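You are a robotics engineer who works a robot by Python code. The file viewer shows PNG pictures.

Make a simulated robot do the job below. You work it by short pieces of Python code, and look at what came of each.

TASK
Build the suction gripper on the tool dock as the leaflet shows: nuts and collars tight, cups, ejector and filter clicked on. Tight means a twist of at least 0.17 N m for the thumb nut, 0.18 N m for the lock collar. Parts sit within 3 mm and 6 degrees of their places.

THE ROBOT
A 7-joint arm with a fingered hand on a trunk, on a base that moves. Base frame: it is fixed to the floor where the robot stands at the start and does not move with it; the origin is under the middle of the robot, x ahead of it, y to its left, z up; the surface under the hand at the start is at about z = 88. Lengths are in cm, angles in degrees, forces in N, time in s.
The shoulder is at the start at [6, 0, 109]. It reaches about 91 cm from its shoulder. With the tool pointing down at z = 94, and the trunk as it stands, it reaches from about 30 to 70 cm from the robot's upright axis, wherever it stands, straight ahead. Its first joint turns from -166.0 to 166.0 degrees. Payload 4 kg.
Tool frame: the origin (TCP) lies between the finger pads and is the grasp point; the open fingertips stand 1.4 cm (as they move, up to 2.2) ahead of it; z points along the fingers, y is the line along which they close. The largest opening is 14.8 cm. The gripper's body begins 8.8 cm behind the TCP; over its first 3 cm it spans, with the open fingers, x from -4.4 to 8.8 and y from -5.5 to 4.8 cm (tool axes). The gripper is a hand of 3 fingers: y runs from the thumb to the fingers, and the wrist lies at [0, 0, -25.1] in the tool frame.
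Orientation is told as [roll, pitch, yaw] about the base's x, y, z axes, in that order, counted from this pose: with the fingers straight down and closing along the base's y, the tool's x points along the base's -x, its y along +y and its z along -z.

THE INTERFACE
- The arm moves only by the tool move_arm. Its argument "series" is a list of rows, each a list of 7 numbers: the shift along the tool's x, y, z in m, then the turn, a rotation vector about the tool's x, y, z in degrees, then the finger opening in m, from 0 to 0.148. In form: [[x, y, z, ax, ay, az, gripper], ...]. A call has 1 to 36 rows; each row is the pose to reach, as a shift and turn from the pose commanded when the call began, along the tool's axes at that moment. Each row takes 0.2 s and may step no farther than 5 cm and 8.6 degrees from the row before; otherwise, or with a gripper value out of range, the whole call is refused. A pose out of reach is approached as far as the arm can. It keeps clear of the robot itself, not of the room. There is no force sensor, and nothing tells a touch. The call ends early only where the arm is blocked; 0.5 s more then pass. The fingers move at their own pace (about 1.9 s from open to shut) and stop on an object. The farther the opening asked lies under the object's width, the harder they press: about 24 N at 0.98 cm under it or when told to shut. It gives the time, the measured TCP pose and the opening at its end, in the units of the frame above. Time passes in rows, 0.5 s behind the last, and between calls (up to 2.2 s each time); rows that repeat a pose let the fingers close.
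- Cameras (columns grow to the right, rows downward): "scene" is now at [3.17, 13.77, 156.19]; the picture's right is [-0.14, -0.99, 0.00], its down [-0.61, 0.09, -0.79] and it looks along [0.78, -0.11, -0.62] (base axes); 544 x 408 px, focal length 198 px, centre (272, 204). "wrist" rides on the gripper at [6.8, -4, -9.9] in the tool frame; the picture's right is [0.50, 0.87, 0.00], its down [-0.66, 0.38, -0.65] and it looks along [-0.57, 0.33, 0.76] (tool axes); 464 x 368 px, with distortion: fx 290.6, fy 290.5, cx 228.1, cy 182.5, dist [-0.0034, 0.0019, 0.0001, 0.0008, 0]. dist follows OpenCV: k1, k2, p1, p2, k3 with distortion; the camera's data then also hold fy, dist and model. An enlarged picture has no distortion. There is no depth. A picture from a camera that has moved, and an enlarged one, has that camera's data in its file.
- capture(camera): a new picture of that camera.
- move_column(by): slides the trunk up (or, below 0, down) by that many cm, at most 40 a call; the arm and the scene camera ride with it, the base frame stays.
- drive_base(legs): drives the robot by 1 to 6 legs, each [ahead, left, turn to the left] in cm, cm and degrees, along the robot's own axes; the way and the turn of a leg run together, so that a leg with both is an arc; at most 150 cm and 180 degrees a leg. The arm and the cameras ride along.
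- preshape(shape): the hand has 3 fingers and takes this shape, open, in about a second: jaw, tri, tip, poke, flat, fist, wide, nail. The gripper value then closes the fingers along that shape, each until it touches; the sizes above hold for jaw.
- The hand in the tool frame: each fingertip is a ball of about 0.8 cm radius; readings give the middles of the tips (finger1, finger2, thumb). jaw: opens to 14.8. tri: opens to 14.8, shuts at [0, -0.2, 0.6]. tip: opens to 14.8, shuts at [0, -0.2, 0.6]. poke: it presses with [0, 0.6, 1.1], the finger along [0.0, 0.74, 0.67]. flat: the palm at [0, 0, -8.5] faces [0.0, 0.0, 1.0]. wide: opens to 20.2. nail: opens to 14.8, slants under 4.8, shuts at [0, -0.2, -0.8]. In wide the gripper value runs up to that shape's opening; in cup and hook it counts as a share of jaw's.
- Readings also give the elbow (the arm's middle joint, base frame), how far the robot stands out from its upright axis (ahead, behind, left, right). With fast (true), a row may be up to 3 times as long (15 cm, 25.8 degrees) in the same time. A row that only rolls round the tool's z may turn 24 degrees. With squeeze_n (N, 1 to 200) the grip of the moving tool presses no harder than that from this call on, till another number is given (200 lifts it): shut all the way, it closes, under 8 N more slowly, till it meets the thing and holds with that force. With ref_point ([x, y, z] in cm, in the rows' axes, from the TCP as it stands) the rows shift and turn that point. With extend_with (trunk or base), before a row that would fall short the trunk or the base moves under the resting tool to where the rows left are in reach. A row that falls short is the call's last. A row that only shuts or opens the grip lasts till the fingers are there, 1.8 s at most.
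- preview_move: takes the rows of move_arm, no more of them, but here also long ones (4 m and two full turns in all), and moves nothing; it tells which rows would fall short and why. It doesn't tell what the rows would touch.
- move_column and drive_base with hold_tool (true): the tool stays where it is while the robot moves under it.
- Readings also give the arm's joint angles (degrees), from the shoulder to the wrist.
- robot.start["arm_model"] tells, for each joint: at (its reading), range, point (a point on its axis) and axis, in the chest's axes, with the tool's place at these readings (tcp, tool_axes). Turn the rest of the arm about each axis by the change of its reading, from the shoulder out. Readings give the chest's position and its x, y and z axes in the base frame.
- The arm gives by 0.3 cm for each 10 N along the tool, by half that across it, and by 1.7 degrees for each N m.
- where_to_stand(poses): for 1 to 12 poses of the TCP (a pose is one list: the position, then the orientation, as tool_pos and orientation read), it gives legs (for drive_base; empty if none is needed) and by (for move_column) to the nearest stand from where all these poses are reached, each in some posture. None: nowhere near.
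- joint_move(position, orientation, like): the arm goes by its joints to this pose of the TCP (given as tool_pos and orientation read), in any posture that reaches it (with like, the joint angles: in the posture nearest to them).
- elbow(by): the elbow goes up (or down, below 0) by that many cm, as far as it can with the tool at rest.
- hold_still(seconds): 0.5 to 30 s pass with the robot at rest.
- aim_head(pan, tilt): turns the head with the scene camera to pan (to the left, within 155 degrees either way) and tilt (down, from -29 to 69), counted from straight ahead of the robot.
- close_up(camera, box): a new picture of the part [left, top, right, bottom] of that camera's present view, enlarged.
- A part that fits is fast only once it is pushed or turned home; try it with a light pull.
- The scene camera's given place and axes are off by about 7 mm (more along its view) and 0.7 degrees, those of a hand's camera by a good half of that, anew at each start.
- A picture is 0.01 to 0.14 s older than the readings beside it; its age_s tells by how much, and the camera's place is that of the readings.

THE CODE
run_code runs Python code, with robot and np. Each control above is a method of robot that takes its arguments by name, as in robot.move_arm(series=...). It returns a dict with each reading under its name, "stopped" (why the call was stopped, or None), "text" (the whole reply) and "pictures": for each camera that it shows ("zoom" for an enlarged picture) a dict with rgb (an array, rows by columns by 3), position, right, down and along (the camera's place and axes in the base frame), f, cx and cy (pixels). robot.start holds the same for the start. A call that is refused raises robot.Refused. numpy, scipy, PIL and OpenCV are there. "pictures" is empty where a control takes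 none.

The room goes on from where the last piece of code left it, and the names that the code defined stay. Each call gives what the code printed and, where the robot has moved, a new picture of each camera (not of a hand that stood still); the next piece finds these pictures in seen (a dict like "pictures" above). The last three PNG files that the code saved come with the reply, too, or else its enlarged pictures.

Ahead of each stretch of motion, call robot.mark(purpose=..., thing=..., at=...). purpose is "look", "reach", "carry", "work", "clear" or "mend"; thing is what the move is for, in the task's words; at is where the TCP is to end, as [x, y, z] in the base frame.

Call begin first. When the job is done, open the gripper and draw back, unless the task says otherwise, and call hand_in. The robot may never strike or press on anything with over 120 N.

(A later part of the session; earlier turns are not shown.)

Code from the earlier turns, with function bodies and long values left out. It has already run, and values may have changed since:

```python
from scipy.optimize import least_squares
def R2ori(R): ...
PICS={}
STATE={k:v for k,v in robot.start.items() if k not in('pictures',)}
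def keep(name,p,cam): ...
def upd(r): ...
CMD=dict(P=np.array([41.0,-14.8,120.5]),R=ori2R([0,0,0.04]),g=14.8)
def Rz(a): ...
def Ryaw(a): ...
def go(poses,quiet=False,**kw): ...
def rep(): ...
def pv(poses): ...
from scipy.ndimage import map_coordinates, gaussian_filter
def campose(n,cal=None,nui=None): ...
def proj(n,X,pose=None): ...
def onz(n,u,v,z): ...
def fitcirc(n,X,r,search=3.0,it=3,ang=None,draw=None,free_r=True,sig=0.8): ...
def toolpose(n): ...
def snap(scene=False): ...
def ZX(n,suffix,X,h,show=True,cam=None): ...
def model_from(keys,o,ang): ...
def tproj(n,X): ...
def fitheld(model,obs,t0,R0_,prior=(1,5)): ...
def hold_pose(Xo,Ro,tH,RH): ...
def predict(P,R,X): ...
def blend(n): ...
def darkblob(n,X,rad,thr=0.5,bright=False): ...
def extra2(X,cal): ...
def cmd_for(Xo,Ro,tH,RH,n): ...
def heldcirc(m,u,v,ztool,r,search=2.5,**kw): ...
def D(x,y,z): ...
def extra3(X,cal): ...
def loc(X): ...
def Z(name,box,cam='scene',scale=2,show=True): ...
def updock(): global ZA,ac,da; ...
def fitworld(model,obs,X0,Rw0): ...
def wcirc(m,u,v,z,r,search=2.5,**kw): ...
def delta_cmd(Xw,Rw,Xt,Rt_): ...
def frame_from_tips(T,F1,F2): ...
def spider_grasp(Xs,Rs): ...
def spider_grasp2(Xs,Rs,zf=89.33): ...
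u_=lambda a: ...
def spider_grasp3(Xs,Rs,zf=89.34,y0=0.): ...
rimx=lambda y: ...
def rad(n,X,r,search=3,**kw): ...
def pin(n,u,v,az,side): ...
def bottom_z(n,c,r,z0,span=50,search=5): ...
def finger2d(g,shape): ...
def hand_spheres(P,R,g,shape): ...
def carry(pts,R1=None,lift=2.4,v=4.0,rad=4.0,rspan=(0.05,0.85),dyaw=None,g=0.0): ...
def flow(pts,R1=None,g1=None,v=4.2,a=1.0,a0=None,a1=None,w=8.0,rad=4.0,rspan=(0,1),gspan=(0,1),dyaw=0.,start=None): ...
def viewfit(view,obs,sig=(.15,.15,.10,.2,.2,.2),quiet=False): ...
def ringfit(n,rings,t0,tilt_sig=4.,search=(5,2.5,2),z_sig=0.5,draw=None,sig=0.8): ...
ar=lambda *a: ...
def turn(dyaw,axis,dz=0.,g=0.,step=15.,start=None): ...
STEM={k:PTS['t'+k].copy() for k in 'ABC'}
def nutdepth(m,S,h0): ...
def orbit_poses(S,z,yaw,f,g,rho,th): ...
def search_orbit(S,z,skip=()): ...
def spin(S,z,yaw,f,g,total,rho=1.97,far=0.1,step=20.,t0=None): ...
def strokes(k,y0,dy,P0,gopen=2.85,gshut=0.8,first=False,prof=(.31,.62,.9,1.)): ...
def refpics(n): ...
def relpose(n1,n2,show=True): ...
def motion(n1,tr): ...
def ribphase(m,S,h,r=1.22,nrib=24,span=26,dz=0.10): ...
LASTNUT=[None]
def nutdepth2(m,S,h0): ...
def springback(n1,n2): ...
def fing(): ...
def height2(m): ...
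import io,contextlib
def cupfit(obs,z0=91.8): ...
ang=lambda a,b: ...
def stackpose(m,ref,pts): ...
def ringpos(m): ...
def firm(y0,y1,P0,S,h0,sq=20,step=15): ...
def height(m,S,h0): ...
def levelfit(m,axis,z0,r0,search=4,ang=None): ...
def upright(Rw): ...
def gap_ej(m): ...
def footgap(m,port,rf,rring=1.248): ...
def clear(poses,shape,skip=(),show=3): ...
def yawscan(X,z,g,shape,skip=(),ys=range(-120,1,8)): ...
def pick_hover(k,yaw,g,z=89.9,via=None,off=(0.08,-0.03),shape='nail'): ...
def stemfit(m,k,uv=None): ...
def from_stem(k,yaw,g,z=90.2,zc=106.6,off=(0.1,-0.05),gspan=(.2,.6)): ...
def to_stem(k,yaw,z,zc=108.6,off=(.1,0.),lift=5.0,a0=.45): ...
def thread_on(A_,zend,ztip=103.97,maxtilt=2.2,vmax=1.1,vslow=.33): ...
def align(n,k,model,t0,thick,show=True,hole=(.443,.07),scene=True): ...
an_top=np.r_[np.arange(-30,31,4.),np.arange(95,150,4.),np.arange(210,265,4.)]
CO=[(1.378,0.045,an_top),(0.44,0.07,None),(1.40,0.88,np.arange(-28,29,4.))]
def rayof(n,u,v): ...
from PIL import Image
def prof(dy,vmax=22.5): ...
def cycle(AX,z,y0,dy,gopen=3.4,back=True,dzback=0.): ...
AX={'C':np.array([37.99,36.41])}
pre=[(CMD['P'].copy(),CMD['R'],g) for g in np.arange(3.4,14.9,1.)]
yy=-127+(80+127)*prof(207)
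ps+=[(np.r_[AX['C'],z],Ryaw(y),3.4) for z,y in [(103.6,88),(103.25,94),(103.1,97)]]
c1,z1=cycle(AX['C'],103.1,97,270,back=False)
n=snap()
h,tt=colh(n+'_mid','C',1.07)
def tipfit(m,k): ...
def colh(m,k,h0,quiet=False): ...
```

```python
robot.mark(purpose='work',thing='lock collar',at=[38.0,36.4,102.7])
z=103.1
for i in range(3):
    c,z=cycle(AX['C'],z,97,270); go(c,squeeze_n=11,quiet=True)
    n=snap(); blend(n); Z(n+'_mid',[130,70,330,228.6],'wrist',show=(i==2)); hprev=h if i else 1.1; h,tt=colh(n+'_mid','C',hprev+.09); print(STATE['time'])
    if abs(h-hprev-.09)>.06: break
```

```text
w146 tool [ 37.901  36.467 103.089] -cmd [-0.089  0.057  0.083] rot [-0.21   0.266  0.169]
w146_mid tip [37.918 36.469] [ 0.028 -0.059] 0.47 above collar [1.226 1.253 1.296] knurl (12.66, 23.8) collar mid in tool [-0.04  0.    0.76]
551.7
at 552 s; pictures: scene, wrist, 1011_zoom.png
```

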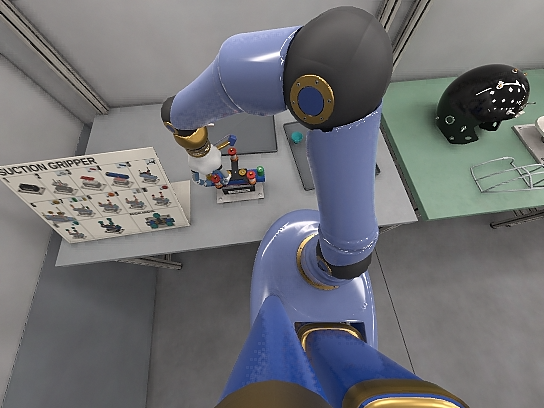

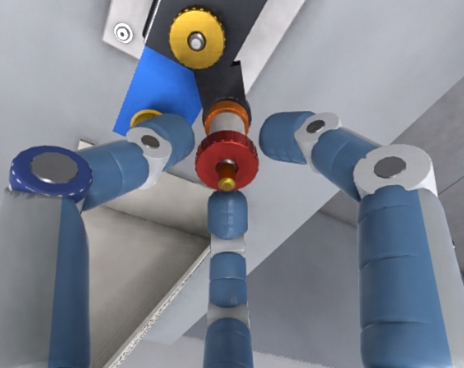

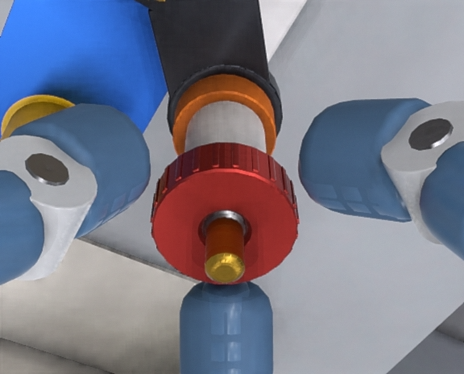

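```python
import cv2
def shift_of(m0,m,uv,hw,se=14):
    a=np.asarray(PICS[m0]['rgb'],np.float32); b=np.asarray(PICS[m]['rgb'],np.float32); u,v=int(round(uv[0])),int(round(uv[1]))
    T=a[v-hw[1]:v+hw[1]+1,u-hw[0]:u+hw[0]+1]; W=b[max(0,v-hw[1]-se):v+hw[1]+se+1,u-hw[0]-se:u+hw[0]+se+1]; oy=v-hw[1]-max(0,v-hw[1]-se)
    r=cv2.matchTemplate(W,T,cv2.TM_CCOEFF_NORMED); j,i=np.unravel_index(r.argmax(),r.shape); q=lambda x,y,z:.5*(x-z)/(x-2*y+z)
    return np.array([i-se+q(*r[j,i-1:i+2]),j-oy+q(*r[j-1:j+2,i])]),float(r.max())
REF={}
def colh2(m,k,h0):
    m0=REF[k]; t0,sh,X,a0,C0=tipfit(m0,k); t0=np.r_[(t0[:2]+X[:2])/2,103.9]; uv=np.array(proj(m0,t0)).ravel(); d,sc=shift_of(m0,m,uv,(15,11)); S=STEM[k]
    t=np.array(onz(m,uv[0]+d[0],uv[1]+d[1],103.9)).ravel(); C=campose(m)[0]; e=(C-t)[:2]; L=np.linalg.norm(e); e/=L; out=[]
    for r,z,an in [(1.378,.045,np.r_[np.arange(-40,41,3.),np.arange(95,150,3.),np.arange(210,265,3.)]),(1.378,.045,np.arange(-36,37,2.)),(1.40,.88,np.arange(-30,31,2.))]:
        h=h0
        for it in range(3):
            cc,rr,rms,s2=fitcirc(m,np.r_[t[:2],S[2]-h-z],r,6 if it==0 else 3,ang=a0+an,free_r=len(an)>45); h=h+((cc-t)[:2]@e)/(L/(C[2]-S[2]+h+z))
        out.append(h)
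    h=float(np.mean(out)); LASTNUT[0]=np.r_[t[:2],S[2]-h]; P,R=toolpose(m); ph=ribphase(m,S,0,r=1.42,span=34,dz=.06); tt=(np.r_[t[:2],S[2]-h-.45]-P)@R
    print(m,'match %.2f'%sc,'h %.3f'%h,np.round(out,3),'knurl',ph,'mid in tool',tt.round(2)); return h,tt
REF['C']='w145_mid'; colh2('w145_mid','C',1.1); h,tt=colh2('w146_mid','C',1.2)
for i in range(3):
    c,z=cycle(AX['C'],z,97,270); go(c,quiet=True)
    n=snap(); blend(n); Z(n+'_mid',[130,70,330,228.6],'wrist',show=(i==2)); hprev=h; h,tt=colh2(n+'_mid','C',hprev+.09); print(STATE['time'])
    if abs(h-hprev-.09)>.05: break
```

```text
w145_mid match 1.00 h 1.098 [1.076 1.092 1.127] knurl (8.53, 21.9) mid in tool [-0.07  0.03  0.66]
w146_mid match 0.97 h 1.188 [1.166 1.181 1.217] knurl (12.69, 24.5) mid in tool [ 0.   -0.02  0.69]
w147 tool [ 37.876  36.678 103.055] -cmd [-0.114  0.268  0.143] rot [-0.056  0.14   0.236]
w147_mid match 0.95 h 1.305 [1.268 1.301 1.346] knurl (13.87, 22.8) mid in tool [-0.03  0.04  0.75]
559.2
w148 tool [ 37.829  36.486 102.986] -cmd [-0.161  0.076  0.167] rot [-0.168  0.292  0.152]
w148_mid match 0.94 h 1.375 [1.35  1.371 1.404] knurl (1.54, 21.3) mid in tool [0.02 0.03 0.76]
566.6
w149 tool [ 37.919  36.54  102.811] -cmd [-0.071  0.13   0.086] rot [0.037 0.088 0.283]
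w149_mid match 0.94 h 1.413 [1.387 1.409 1.442] knurl (13.37, 23.6) mid in tool [0.03 0.09 0.63]
574.1
at 574 s; pictures: scene, wrist, w149_mid.png
```

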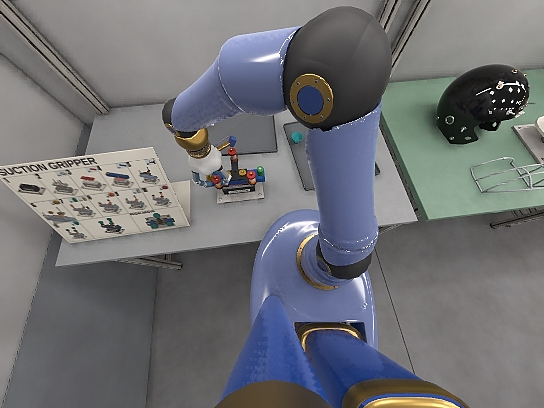

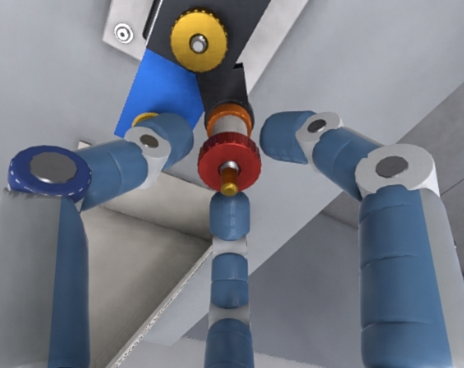

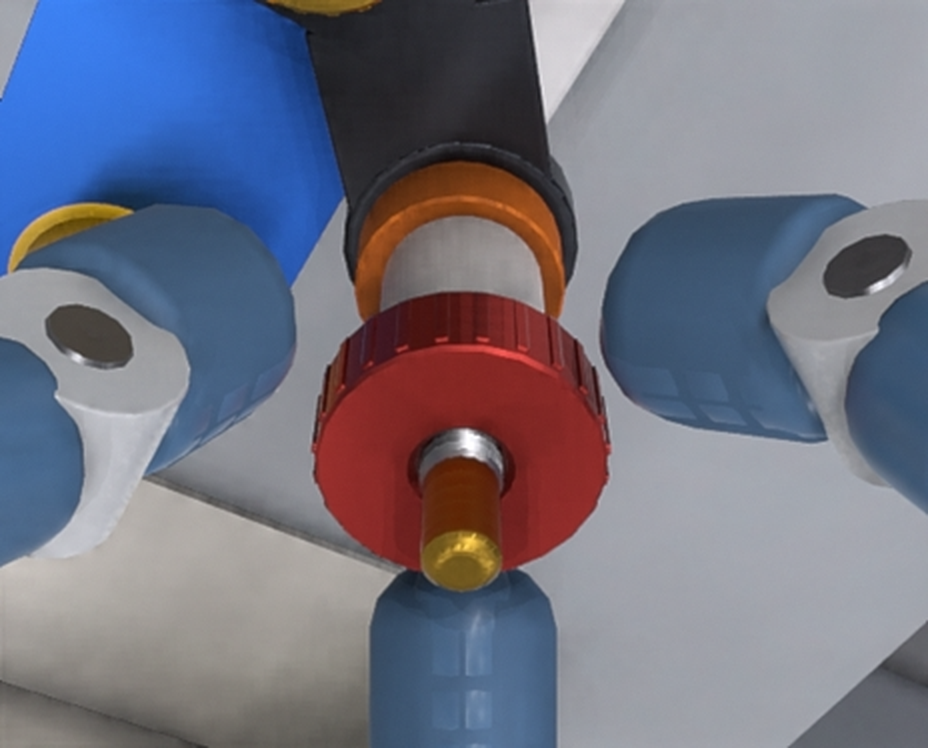

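```python
def twist(k,z,y0,dy,sq,step=13.):
    m=int(np.ceil(dy/step)); P=np.r_[AX[k],z]
    go([(P,Ryaw(y0),0.)]+[(P,Ryaw(y0-dy*j/m),0.) for j in range(1,m+1)],squeeze_n=sq,quiet=True)
    print(STATE['time'],'ori',STATE['orientation'],'open',STATE['opening'],fing(),[t[2] for t in STATE['fingertips']])
def rewind(k,z,y0,g=3.4):
    yc=R2ori(CMD['R'])[2]; dy=(y0-yc)%360; P=np.r_[AX[k],z]
    go([(CMD['P'].copy(),CMD['R'],g)]+[(CMD['P']+(P-CMD['P'])*f,Ryaw(yc+dy*f),g) for f in prof(dy)],quiet=True)
def peek(k,h0,show=True):
    n=snap(); blend(n); Z(n+'_mid',[130,70,330,228.6],'wrist',show=show); return colh2(n+'_mid',k,h0)
print(z,CMD['P'],CMD['P']+CMD['R']@np.r_[tt[:2],0])
twist('C',z,97,120,22)
n=snap(); blend(n); Z(n+'_mid',[130,70,330,228.6],'wrist'); colh(n+'_mid','C',1.44)
```

```text
102.725 [ 37.99   36.41  102.725] [ 37.899  36.37  102.725]
577.4 ori [0.3, 0.2, -22.7] open 0.98 ('r', array([1.3 , 1.38, 1.27]), 'az', array([ -2.4, -63.7,   1.8])) [0.52, 0.34, 0.57]
w150 tool [ 37.691  37.026 103.13 ] -cmd [-0.299  0.616  0.405] rot [ 0.261 -0.037  0.274]
Traceback (most recent call last):
  File "code222", line 13, in <module>
    n=snap(); blend(n); Z(n+'_mid',[130,70,330,228.6],'wrist'); colh(n+'_mid','C',1.44)
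                                                                ~~~~^^^^^^^^^^^^^^^^^^^
  File "code219", line 13, in colh
    S=STEM[k]; t,sh,X,a0,C=tipfit(m,k)
                           ~~~~~~^^^^^
  File "code219", line 7, in tipfit
    mk=binary_fill_holes(binary_closing(mk,iterations=2)); lb,kk=label(mk); mk=lb==1+np.argmax([(lb==i).sum() for i in range(1,kk+1)])
                                                                                     ~~~~~~~~~^^^^^^^^^^^^^^^^^^^^^^^^^^^^^^^^^^^^^^^^
ValueError: attempt to get argmax of an empty sequence
at 577 s; pictures: scene, wrist, w150_mid.png
```

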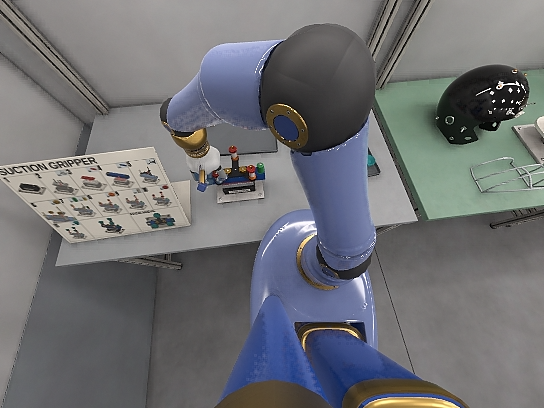

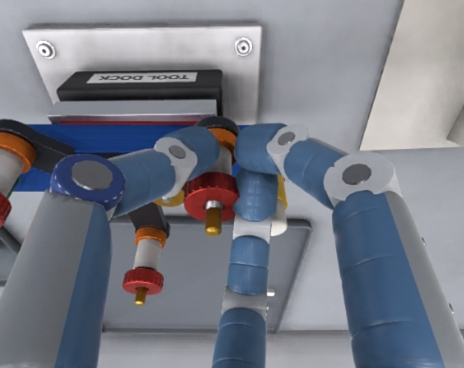

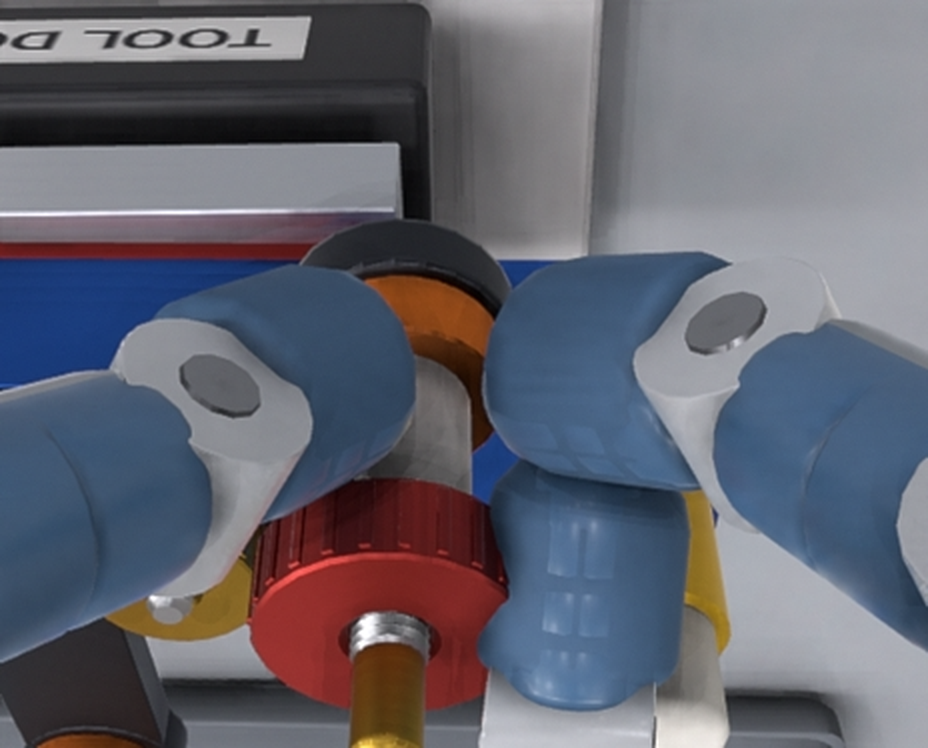

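```python
rep(); keep('s150',robot.capture(camera='scene')['pictures']['scene'],'scene')
ZX('s150','low',D(-1,0,96),40)
Z('w150_top',[20,0,320,238],'wrist')
```

```text
t 577.4 pos [37.72, 36.96, 102.95] err [-0.27  0.55  0.23] ori [0.3, 0.2, -22.7] cmd [  0.   0. -23.] open 0.98 
  tips [[1.15, 0.6, 0.52], [0.09, 1.38, 0.34], [0.04, -1.27, 0.57]] q [-50.6, 19.4, 3.7, 110.4, -1.4, 50.1, -12.3] chest [7.08, 3.16, 115.35]
at 578 s; pictures: s150_low.png, w150_top.png
```

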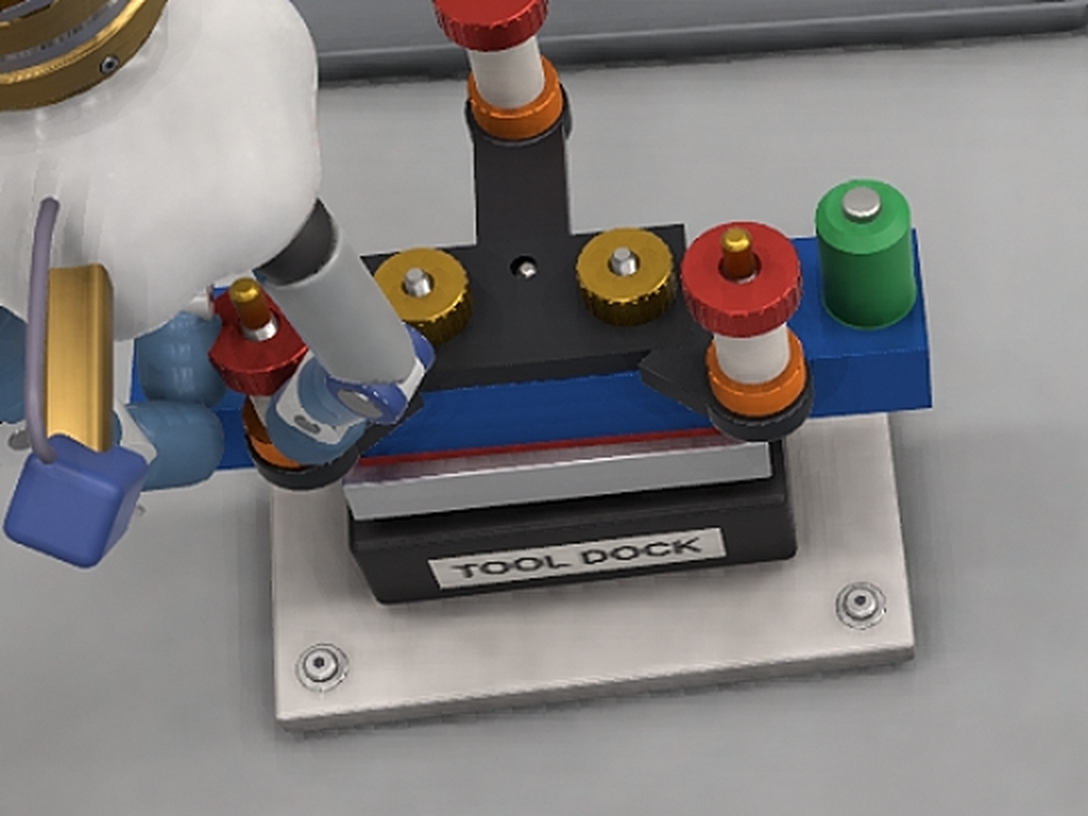

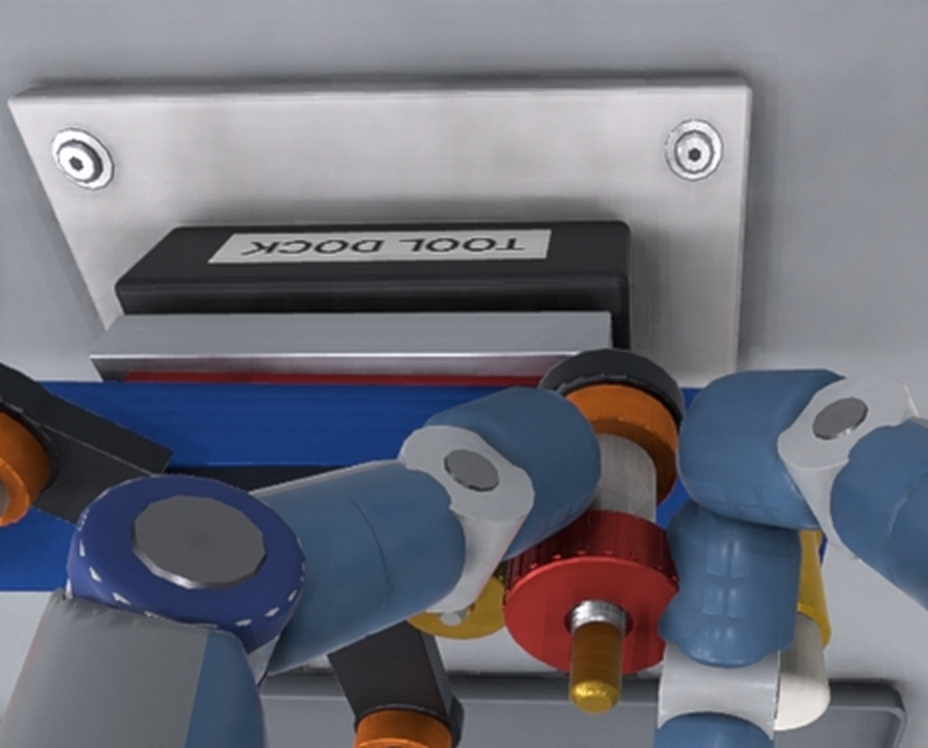

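```python
robot.mark(purpose='mend',thing='gripper stack on the tool dock',at=[38.0,36.4,102.8])
P=CMD['P'].copy()
go([(P+[0,0,.012*i],CMD['R'],g) for i,g in enumerate([.6,1.0,1.4,1.8,2.2,2.6,3.0,3.4,3.8,4.2])])
n=snap(True); blend(n); ZX('s'+n[1:],'low',D(-1,0,96),40); Z(n+'_top',[20,0,320,238],'wrist')
```

```text
t 580.8 pos [37.93, 36.46, 102.86] err [-0.06  0.05  0.03] ori [-0.1, 0.3, -22.9] cmd [  0.   0. -23.] open 4.31 
  tips [[2.53, 1.36, 0.55], [-2.55, 1.41, 0.52], [-0.01, -2.91, 0.6]] q [-50.2, 19.2, 3.6, 110.8, -1.3, 50.1, -12.7] chest [6.99, 3.11, 115.44]
w151 tool [ 37.87   36.47  102.941] -cmd [-0.12   0.06   0.108] rot [0.061 0.217 0.12 ]
at 581 s; pictures: scene, wrist, s151_low.png, w151_top.png
```

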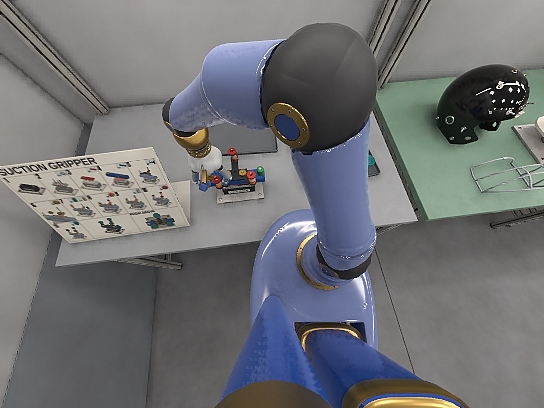

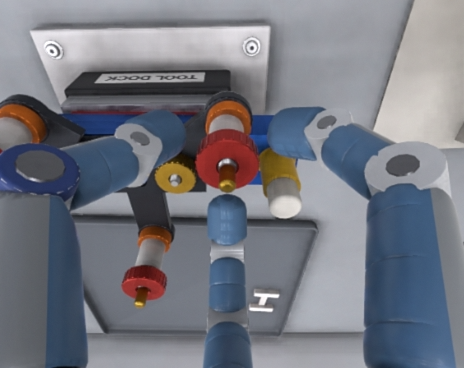

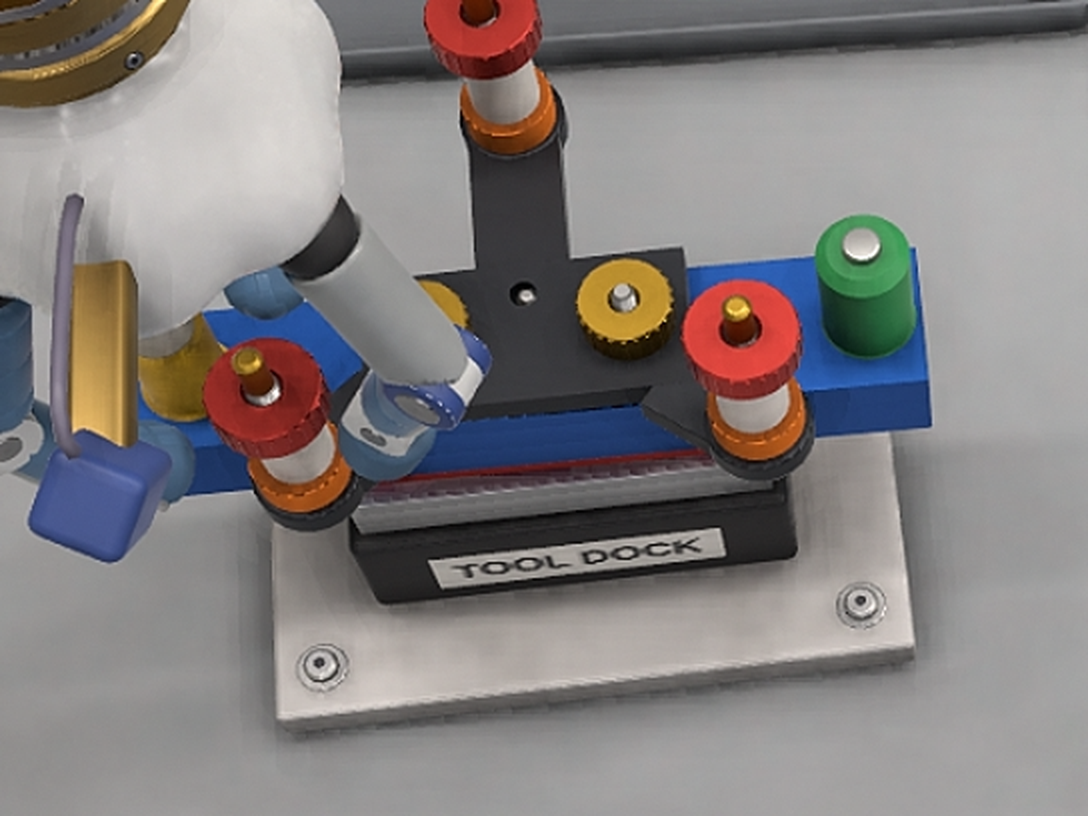

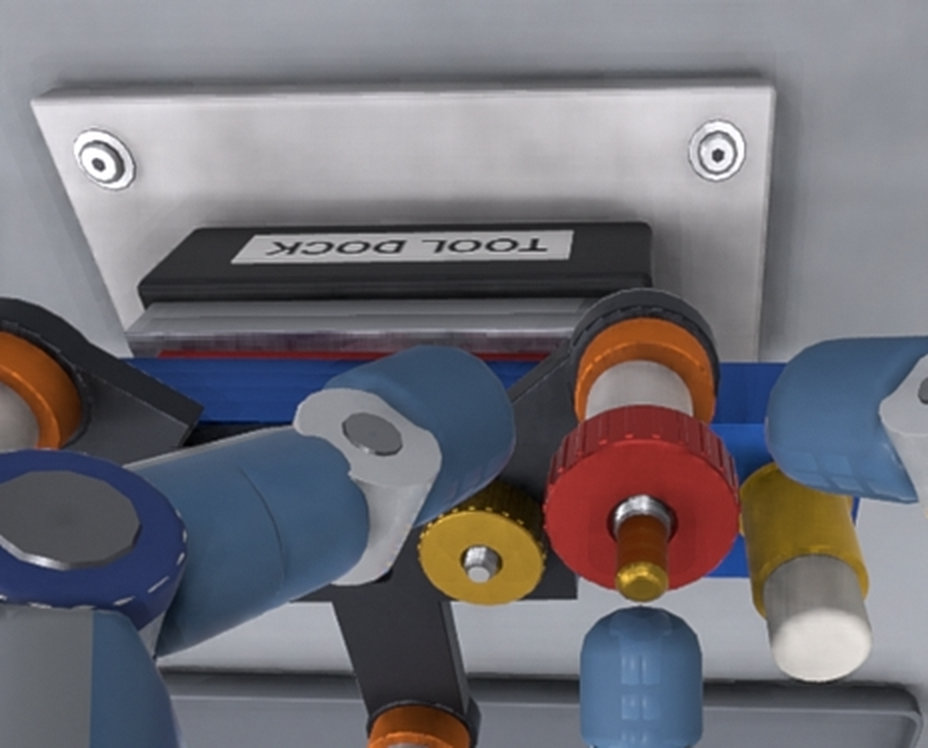

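```python
Z(n+'_mid',[130,70,330,228.6],'wrist')
colh(n+'_mid','C',1.44); colh('w149_mid','C',1.44)
print([k for k in PICS if k.endswith('_low')])
```

```text
w151_mid tip [37.913 36.469] [-0.033 -0.017] 0.62 above collar [1.401 1.429 1.466] knurl (14.25, 12.1) collar mid in tool [0.04 0.02 0.77]
w149_mid tip [37.881 36.474] [ 0.006 -0.041] 0.54 above collar [1.408 1.435 1.472] knurl (13.06, 24.0) collar mid in tool [0.01 0.1  0.65]
['s78_low', 's86_low', 's87_low', 's88_low', 's89_low', 's97_low', 's101_low', 's102_low', 's103_low', 's104_low', 's110_low', 's150_low', 's151_low']
at 581 s; pictures: w151_mid.png
```

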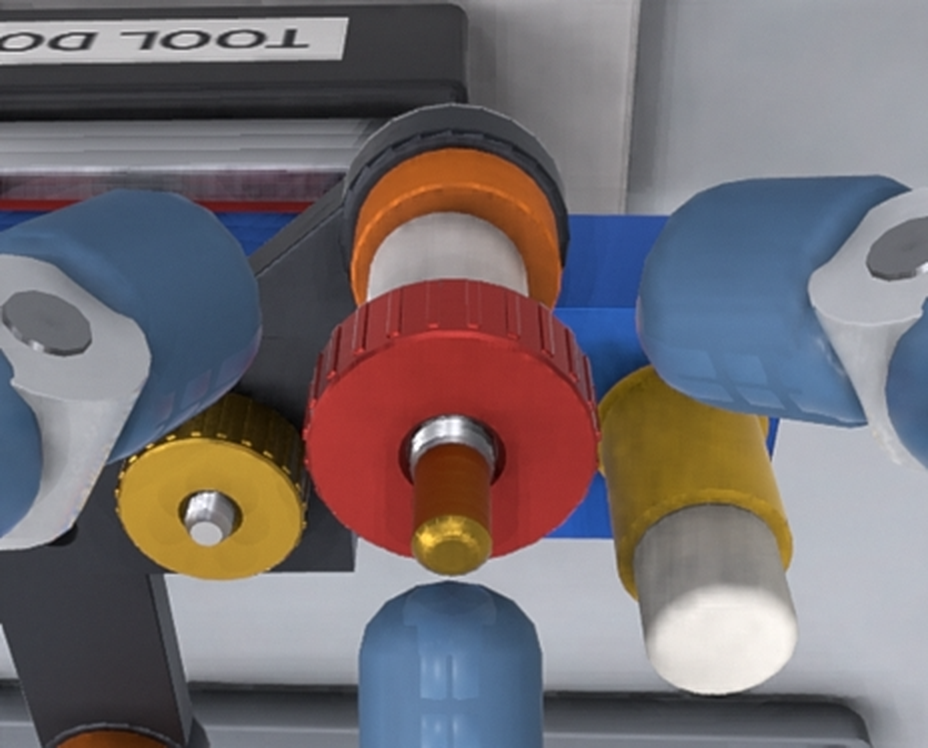

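```python
def sph(m,k,h0=2.45):
    S=STEM[k]; t,sh,X,a0,C=tipfit(m,k); t2,_,_,sh2=fitcirc(m,X,.345,5,ang=a0+np.arange(95,266,5.),free_r=False)
    res=[]
    for tt in (t,X,t2):
        e=(C-tt)[:2]; L=np.linalg.norm(e); e/=L; o=[]
        for r,z,an,h_ in [(.897,0,np.r_[np.arange(-60,61,4.),np.arange(64,140,4.),np.arange(220,300,4.)],h0),(.897,0,np.arange(-50,51,4.),h0+2.2),(1.2,0.02,np.arange(-80,81,4.),h0+2.2),(1.2,0,np.arange(-50,51,4.),h0+3.0)]:
            h=h_
            for it in range(3):
                cc,rr,rms,s2=fitcirc(m,np.r_[tt[:2],S[2]-h-z],r,5 if it==0 else 3,ang=a0+an,free_r=False); h=h+((cc-tt)[:2]@e)/(L/(C[2]-S[2]+h+z))
            o.append(round(h,2))
        res.append(o)
    print(m,k,'spacer top, spacer base, washer top, washer base below tip:',res)
for m,k in [('w134_mid','A'),('w138_mid','B'),('w142_mid','C')]: sph(m,k)
for m,k in [('s127_dock','C'),('s130_dock','A'),('s133_dock','B'),('s133_dock','C'),('s141_dock','C')]: sph(m,k)
```

```text
w134_mid A spacer top, spacer base, washer top, washer base below tip: [[np.float64(2.03), np.float64(5.09), np.float64(5.06), np.float64(5.1)], [np.float64(2.01), np.float64(5.07), np.float64(5.03), np.float64(5.07)], [np.float64(2.45), np.float64(4.66), np.float64(4.8), np.float64(5.64)]]
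w138_mid B spacer top, spacer base, washer top, washer base below tip: [[np.float64(2.13), np.float64(4.65), np.float64(4.32), np.float64(5.14)], [np.float64(2.19), np.float64(4.33), np.float64(4.4), np.float64(5.22)], [np.float64(2.53), np.float64(4.78), np.float64(4.87), np.float64(5.72)]]
w142_mid C spacer top, spacer base, washer top, washer base below tip: [[np.float64(2.13), np.float64(4.9), np.float64(4.82), np.float64(5.58)], [np.float64(2.15), np.float64(4.26), np.float64(4.84), np.float64(5.6)], [np.float64(2.49), np.float64(4.71), np.float64(4.53), np.float64(5.34)]]
s127_dock C spacer top, spacer base, washer top, washer base below tip: [[np.float64(2.22), np.float64(4.57), np.float64(4.47), np.float64(5.28)], [np.float64(2.24), np.float64(4.44), np.float64(4.49), np.float64(5.31)], [np.float64(2.31), np.float64(4.51), np.float64(4.56), np.float64(5.38)]]
s130_dock A spacer top, spacer base, washer top, washer base below tip: [[np.float64(2.18), np.float64(4.84), np.float64(4.37), np.float64(5.37)], [np.float64(2.17), np.float64(4.84), np.float64(5.16), np.float64(5.37)], [np.float64(2.1), np.float64(4.75), np.float64(4.63), np.float64(5.3)]]
s133_dock B spacer top, spacer base, washer top, washer base below tip: [[np.float64(1.98), np.float64(4.88), np.float64(5.05), np.float64(5.08)], [np.float64(1.98), np.float64(4.88), np.float64(5.04), np.float64(5.07)], [np.float64(2.37), np.float64(4.57), np.float64(4.68), np.float64(5.5)]]
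s133_dock C spacer top, spacer base, washer top, washer base below tip: [[np.float64(2.45), np.float64(4.68), np.float64(4.72), np.float64(5.53)], [np.float64(2.26), np.float64(4.47), np.float64(4.51), np.float64(5.32)], [np.float64(2.43), np.float64(4.65), np.float64(4.69), np.float64(5.5)]]
s141_dock C spacer top, spacer base, washer top, washer base below tip: [[np.float64(2.14), np.float64(4.95), np.float64(4.4), np.float64(5.19)], [np.float64(2.24), np.float64(4.45), np.float64(4.51), np.float64(5.31)], [np.float64(2.15), np.float64(4.35), np.float64(4.41), np.float64(5.21)]]
at 581 s; pictures: none, as the robot has not moved
```

```python
for m in ('w145','w146','w147','w148','w149','w151'):
    t,Rr=ringfit(m+'_mid',CO,np.array([0,0,.2]),search=(10,5,2.5,2),tilt_sig=.3); P,R=toolpose(m); print('   top',(P+R@t).round(3),'cmd-based',round(PICS[m]['cmd']['P'][2]-t[2],3))
def centres(m,XY,L):
    C=campose(m)[0]; a0=np.degrees(np.arctan2(C[1]-XY[1],C[0]-XY[0])); e=u_(a0)[:2] if np.ndim(u_(a0)) else None; e=np.array([np.cos(np.radians(a0)),np.sin(np.radians(a0))]); f=np.array([-e[1],e[0]])
    for nm,r,z,an,fr in L:
        c,rr,rms,sh=fitcirc(m,np.r_[XY,z],r,6,ang=a0+np.asarray(an,float),free_r=fr); k=np.linalg.norm((C-c)[:2])/(C[2]-z)
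        print('  %-12s z %.2f r %.3f along %.3f across %.3f  (slope %.2f) used %.2f'%(nm,z,rr,(c[:2]-XY)@e,(c[:2]-XY)@f,k,sh))
F=np.arange(-50,51,3.); W_=np.arange(-85,86,3.); AL=np.arange(0,360,4.)
print('w151'); centres('w151_mid',np.array([37.92,36.47]),[('tip far',.345,103.85,np.arange(110,251,5.),False),('tip near',.345,103.85,W_,False),('col top',1.378,102.50,AL,True),('col bot',1.40,101.67,F,False),('sp base',.897,99.27,F,False),('wa top',1.2,99.25,W_,False),('wa base',1.2,98.47,F,False),('pad top',1.39,98.47,W_,False)])
print('w126'); centres('w126_mid',np.array([37.97,36.50]),[('tip far',.345,103.85,np.arange(110,251,5.),False),('tip near',.345,103.85,W_,False),('sp top',.897,101.47,AL,True),('sp base',.897,99.27,F*.7,False),('wa top',1.2,99.25,F,False),('wa base',1.2,98.47,F,False),('pad top',1.39,98.47,F,False)])
```

```text
w145_mid held [ 0.015 -0.019  0.065  0.285  0.327] sd [0.012 0.008 0.019 0.38  0.268] inl [0.93, 0.33, 1.0]
   top [ 37.959  36.373 103.022] cmd-based 103.035
w146_mid held [ 0.083 -0.063  0.114  0.003  0.469] sd [0.012 0.007 0.018 0.245 0.271] inl [0.86, 0.35, 1.0]
   top [ 38.     36.359 102.917] cmd-based 102.893
w147_mid held [ 0.122 -0.079  0.018 -1.287  2.154] sd [0.015 0.01  0.023 0.351 0.379] inl [0.66, 0.42, 0.93]
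   top [ 38.047  36.379 102.955] cmd-based 102.895
w148_mid held [ 0.118 -0.043  0.123 -0.101  1.059] sd [0.013 0.008 0.02  0.267 0.346] inl [0.89, 0.35, 1.0]
   top [ 37.989  36.33  102.788] cmd-based 102.695
w149_mid held [ 0.143  0.04  -0.007  0.217  0.679] sd [0.011 0.007 0.017 0.339 0.274] inl [0.91, 0.18, 1.0]
   top [ 37.953  36.349 102.748] cmd-based 102.732
w151_mid held [ 0.209 -0.046  0.054  3.706  0.082] sd [0.013 0.007 0.02  0.355 0.243] inl [0.68, 0.47, 0.8]
   top [ 37.735  36.477 102.814] cmd-based 102.779
w151
  tip far      z 103.85 r 0.345 along -0.010 across 0.017  (slope 0.88) used 0.79
  tip near     z 103.85 r 0.345 along 0.005 across -0.003  (slope 0.88) used 0.60
  col top      z 102.50 r 1.399 along -0.014 across 0.016  (slope 0.77) used 0.67
  col bot      z 101.67 r 1.400 along 0.030 across 0.017  (slope 0.71) used 0.91
  sp base      z 99.27 r 0.897 along -0.027 across 0.080  (slope 0.58) used 1.00
  wa top       z 99.25 r 1.200 along -0.048 across -0.029  (slope 0.59) used 0.72
  wa base      z 98.47 r 1.200 along 0.043 across -0.020  (slope 0.55) used 1.00
  pad top      z 98.47 r 1.390 along 0.088 across 0.021  (slope 0.54) used 0.74
w126
  tip far      z 103.85 r 0.345 along 0.000 across 0.000  (slope 1.34) used 0.00
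  tip near     z 103.85 r 0.345 along 0.049 across -0.061  (slope 1.33) used 0.40
  sp top       z 101.47 r 0.901 along -0.037 across 0.024  (slope 0.96) used 0.87
  sp base      z 99.27 r 0.897 along 0.004 across 0.043  (slope 0.75) used 1.00
  wa top       z 99.25 r 1.200 along -0.009 across -0.062  (slope 0.75) used 0.74
  wa base      z 98.47 r 1.200 along 0.087 across -0.053  (slope 0.69) used 1.00
  pad top      z 98.47 r 1.390 along -0.078 across 0.054  (slope 0.71) used 0.59
at 581 s; pictures: none, as the robot has not moved
```

```python
def knurl(m,k,h):
    t,sh,X,a0,C=tipfit(m,k); c,rr,rms,s2=fitcirc(m,np.r_[t[:2],103.97-h-.045],1.385,5,ang=a0+np.arange(-30,31,2.),free_r=False)
    LASTNUT[0]=np.r_[t[:2],103.97-h]; P,R=toolpose(m); return ribphase(m,STEM[k],0,r=1.42,span=26,dz=.06),((np.r_[t[:2],102.1]-P)@R)[:2].round(2),t[:2].round(2)
def probe(k,h,show=False):
    with contextlib.redirect_stdout(io.StringIO()): n=snap(); blend(n); Z(n+'_mid',[130,70,330,228.6],'wrist',show=show)
    f=fing(); e=(np.array(STATE['tool_pos'])-CMD['P']).round(2)
    try: kn=knurl(n+'_mid',k,h)
    except Exception as ex: kn=repr(ex)
    print(n,'yaw',round(R2ori(CMD['R'])[2]),'read',STATE['orientation'][2],'r',f[1],'az',f[3],'err',e,'knurl',kn); return f[3],e
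robot.mark(purpose='work',thing='lock collar',at=[38.0,36.4,102.7])
print(knurl('w151_mid','C',1.42))
P=np.r_[37.97,36.43,102.72]
go([(P,Ryaw(-23),3.2),(P,Ryaw(-23),0.)],squeeze_n=200,quiet=True); probe('C',1.42)
for y in (-38,-50):
    go([(P,Ryaw(y+6),0.),(P,Ryaw(y),0.)],quiet=True); az,e=probe('C',1.42,show=(y==-50))
    if np.ptp(az)>25 or np.linalg.norm(e[:2])>.3: break
```

```text
((14.24, 11.3), array([0.04, 0.02]), array([37.91, 36.47]))
w152 yaw -23 read -22.9 r [1.89 1.79 1.98] az [-0.9 -1.7 -0.3] err [-0.2   0.11 -0.06] knurl ((14.44, 6.9), array([ 0.02, -0.01]), array([37.85, 36.46]))
w153 yaw -38 read -37.9 r [1.74 1.85 1.98] az [-10.2 -13.9  -0.3] err [-0.18  0.11 -0.08] knurl ((14.51, 5.0), array([ 0.04, -0.04]), array([37.86, 36.47]))
w154 yaw -50 read -49.5 r [1.77 1.84 1.98] az [-14.6 -19.4  -0.3] err [-0.2   0.15 -0.09] knurl ((2.27, 0.7), array([-0.18, -0.07]), array([37.97, 36.28]))
at 584 s; pictures: scene, wrist, w154_mid.png
```

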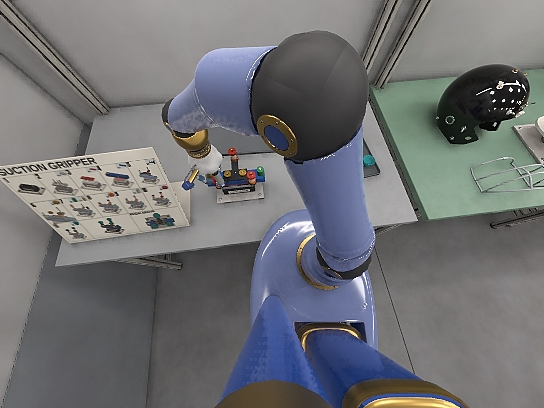

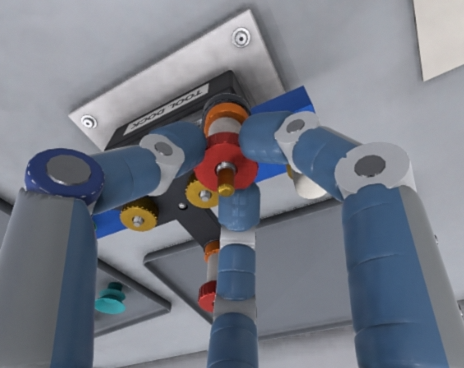

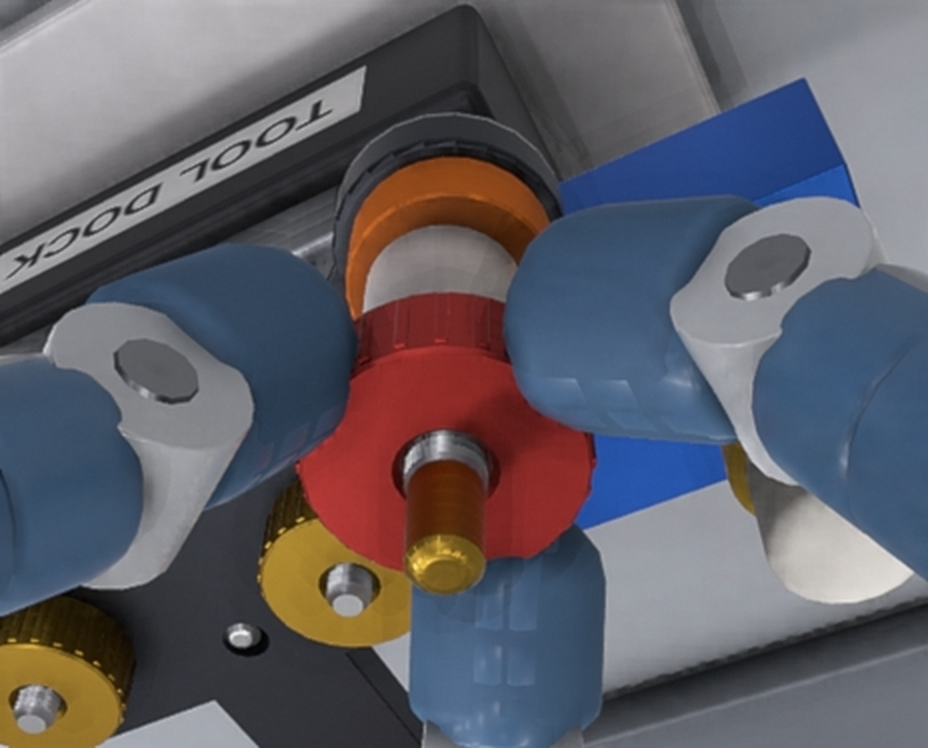

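```python
def knurl2(m,k,h,XY,span=26):
    C=campose(m)[0]; a0=np.degrees(np.arctan2(C[1]-XY[1],C[0]-XY[0]))
    c,rr,rms,s2=fitcirc(m,np.r_[XY,103.97-h-.045],1.395,7,ang=a0+np.r_[np.arange(-24,25,2.),np.arange(90,140,2.),np.arange(200,270,2.)],free_r=False)
    p=PICS[m]; im=np.asarray(p['rgb'],float)[...,0]; th=a0+np.arange(-span,span,.25); out=[]
    for ds in ((.04,.06,.08),(.25,.35,.45,.55,.65)):
        v=0
        for d in ds:
            uv=proj(m,np.stack([c[0]+1.42*np.cos(np.radians(th)),c[1]+1.42*np.sin(np.radians(th)),0*th+103.97-h-d],1)); v=v+map_coordinates(im,[uv[:,1]-.5,uv[:,0]-.5],order=1)/len(ds)
        out.append(v)
    return th,out,c
import matplotlib
```

```text
Traceback (most recent call last):
  File "code229", line 12, in <module>
    import matplotlib
ModuleNotFoundError: No module named 'matplotlib'
at 584 s; pictures: none, as the robot has not moved
```

```python
def strip(m,h,XY,a_lo,a_hi,span=34):
    C=campose(m)[0]; a0=np.degrees(np.arctan2(C[1]-XY[1],C[0]-XY[0]))
    c,rr,rms,s2=fitcirc(m,np.r_[XY,103.97-h-.045],1.395,7,ang=a0+np.r_[np.arange(-24,25,2.),np.arange(90,140,2.),np.arange(200,270,2.)],free_r=False)
    im=np.asarray(PICS[m]['rgb'],float); th=np.arange(a_lo,a_hi,.1); ds=np.linspace(-.1,.95,70); T,Dd=np.meshgrid(th,ds)
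    uv=proj(m,np.stack([c[0]+1.415*np.cos(np.radians(T)).ravel(),c[1]+1.415*np.sin(np.radians(T)).ravel(),103.97-h-Dd.ravel()],1))
    v=map_coordinates(im[...,0],[uv[:,1]-.5,uv[:,0]-.5],order=3).reshape(T.shape); vis=np.abs((T-a0+180)%360-180)<span
    lo,hi=np.percentile(v[vis&(Dd>.05)&(Dd<.8)],[3,99]); return np.where(vis,np.clip((v-lo)/(hi-lo+1e-6)*200+20,0,255),0)
def strips(ms,h,XY,a_lo,a_hi,name='st.png'):
    I=np.vstack([np.vstack([strip(m,h,XY,a_lo,a_hi),np.full((4,len(np.arange(a_lo,a_hi,.1))),255)]) for m in ms]); Image.fromarray(I.astype(np.uint8)).save(name)
strips(['w151_mid','w152_mid','w153_mid','w154_mid'],1.42,np.array([37.88,36.47]),125,225)
```

```text
at 584 s; pictures: st.png
```

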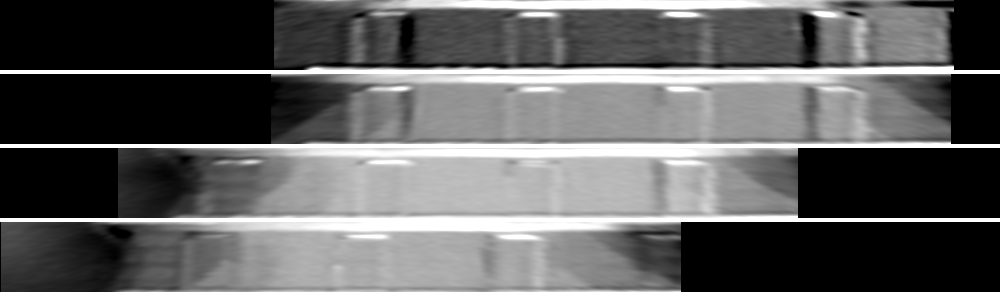

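```python
def springback(m0,m1,boxes,z=88.6):
    a=cv2.cvtColor(np.asarray(PICS[m0]['rgb'],np.uint8),cv2.COLOR_RGB2GRAY); b=cv2.cvtColor(np.asarray(PICS[m1]['rgb'],np.uint8),cv2.COLOR_RGB2GRAY)
    rgb=np.asarray(PICS[m0]['rgb'],float); mask=np.zeros_like(a)
    for l,t_,r,bt in boxes: mask[t_:bt,l:r]=255
    p0=cv2.goodFeaturesToTrack(a,150,.004,6,mask=mask); p1,st,er=cv2.calcOpticalFlowPyrLK(a,b,p0,None,winSize=(15,15),maxLevel=2)
    ok=st.ravel()==1; p0=p0[ok,0]+.5; p1=p1[ok,0]+.5
    A=np.array(onz(m0,p0[:,0],p0[:,1],z))[:,:2]; B=np.array(onz(m0,p1[:,0],p1[:,1],z))[:,:2]; c=CMD['P'][:2]
    f=least_squares(lambda x:((A-c)@Rz(x[0])[:2,:2].T*(1+x[3])+x[1:3]-(B-c)).ravel()/.02,np.zeros(4),loss='cauchy')
    sd=np.sqrt(np.diag(np.linalg.pinv(f.jac.T@f.jac))); print('pts',len(A),'scene turned %.3f +- %.3f deg'%(f.x[0],sd[0]),'shift',f.x[1:3].round(3),'-> twist %.2f N m'%(f.x[0]/1.7)); return f.x
go([(CMD['P'].copy(),CMD['R'],3.4)],quiet=True); probe('C',1.42,show=True)
springback('w154','w155',[(55,0,275,95),(55,90,140,140),(400,0,464,100),(90,240,200,330)])
strips(['w151_mid','w153_mid','w154_mid','w155_mid'],1.42,np.array([37.88,36.47]),125,225)
colh('w155_mid','C',1.42)
```

```text
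w155 yaw -50 read -50.0 r [2.33 2.4  2.42] az [-2.3  0.2 -0.5] err [-0.01  0.02  0.1 ] knurl ((14.61, 5.0), array([-0.01, -0.01]), array([37.94, 36.44]))
pts 73 scene turned 0.501 +- 0.015 deg shift [-0.017  0.008] -> twist 0.29 N m
w155_mid tip [37.936 36.442] [-0.044 -0.007] 0.57 above collar [1.408 1.432 1.466] knurl (14.68, 5.1) collar mid in tool [-0.01 -0.01  0.67]
at 586 s; pictures: scene, wrist, w155_mid.png, st.png
```

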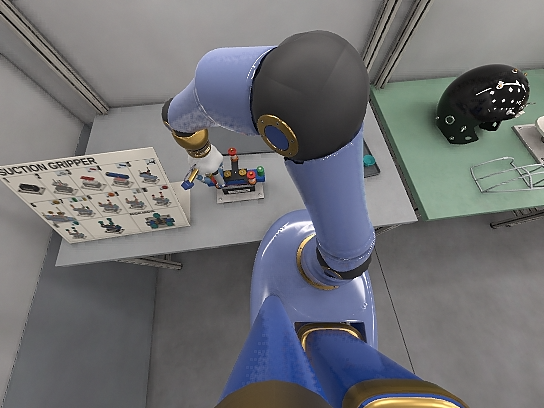

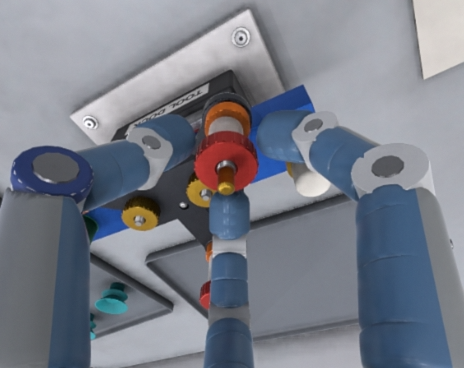

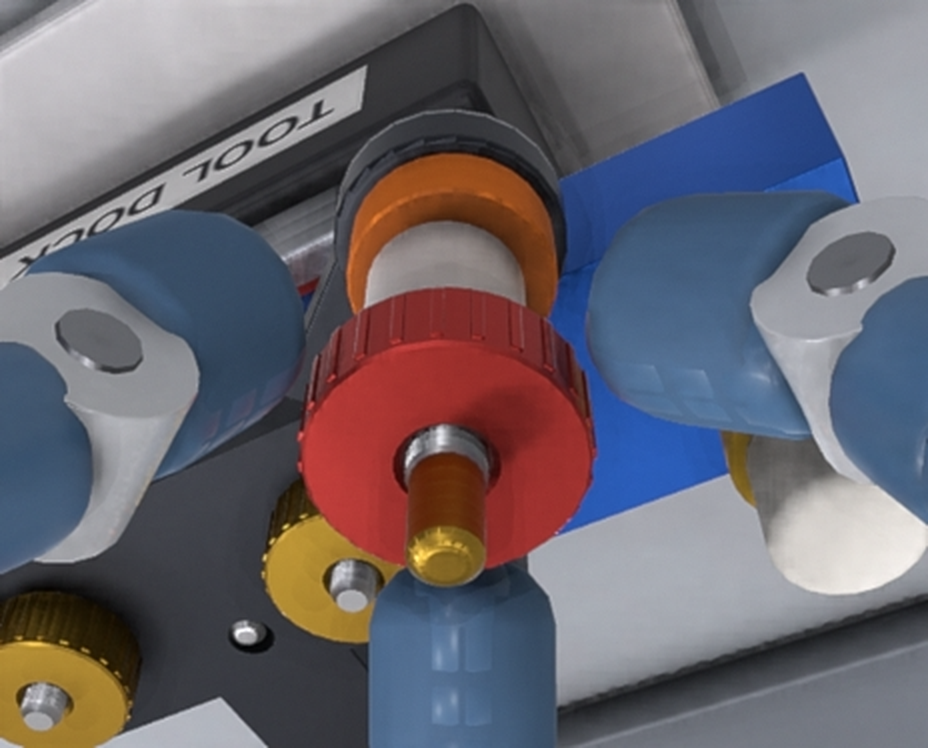

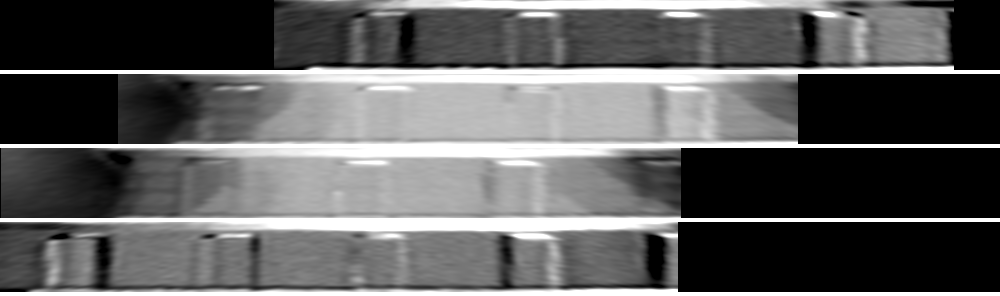

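```python
AX['A']=np.array([48.52,32.0]); AX['B']=np.array([39.36,25.09])
def hop(k,z,yaw,g=3.9,zc=106.3):
    P0=CMD['P'].copy(); P1=np.r_[AX[k],z]; dy=(yaw-R2ori(CMD['R'])[2]+100)%360-100
    return flow([np.r_[P0[:2],zc+.5],np.r_[P1[:2],zc+.5],P1],R1=Ryaw(yaw),dyaw=dy,g1=g,rad=[2,2],rspan=(0,1),gspan=(0,.1),a1=.7)
robot.mark(purpose='reach',thing='lock collar',at=[48.5,32.0,103.1])
ps=hop('A',103.1,80); print(len(ps),clear(ps,'jaw',show=6))
go(ps)
n=snap(); blend(n); Z(n+'_mid',[130,70,330,228.6],'wrist'); REF['A']=n+'_mid'; h,tt=colh2(n+'_mid','A',1.05)
```

```text
18 [('coC', (0.25, 0)), ('coA', (0.41, 17)), ('spC', (1.14, 0)), ('spA', (1.21, 17)), ('stemC', (1.29, 0)), ('stemA', (1.45, 17))]
t 589.6 pos [48.49, 32.04, 103.23] err [-0.03  0.04  0.13] ori [0.2, 0.0, 80.0] cmd [ 0.  0. 80.] open 3.8 
  tips [[2.39, 1.3, 0.59], [-2.37, 1.34, 0.52], [-0.04, -2.66, 0.57]] q [-27.4, 25.5, 14.9, 101.2, -7.5, 54.3, -124.7] chest [7.02, 3.21, 115.32]
w156 tool [ 48.503  32.001 103.329] -cmd [-0.017  0.001  0.229] rot [0.185 0.323 0.072]
w156_mid match 1.00 h 1.117 [1.087 1.108 1.154] knurl (8.36, 13.4) mid in tool [-0.03  0.05  0.78]
at 590 s; pictures: scene, wrist, w156_mid.png
```

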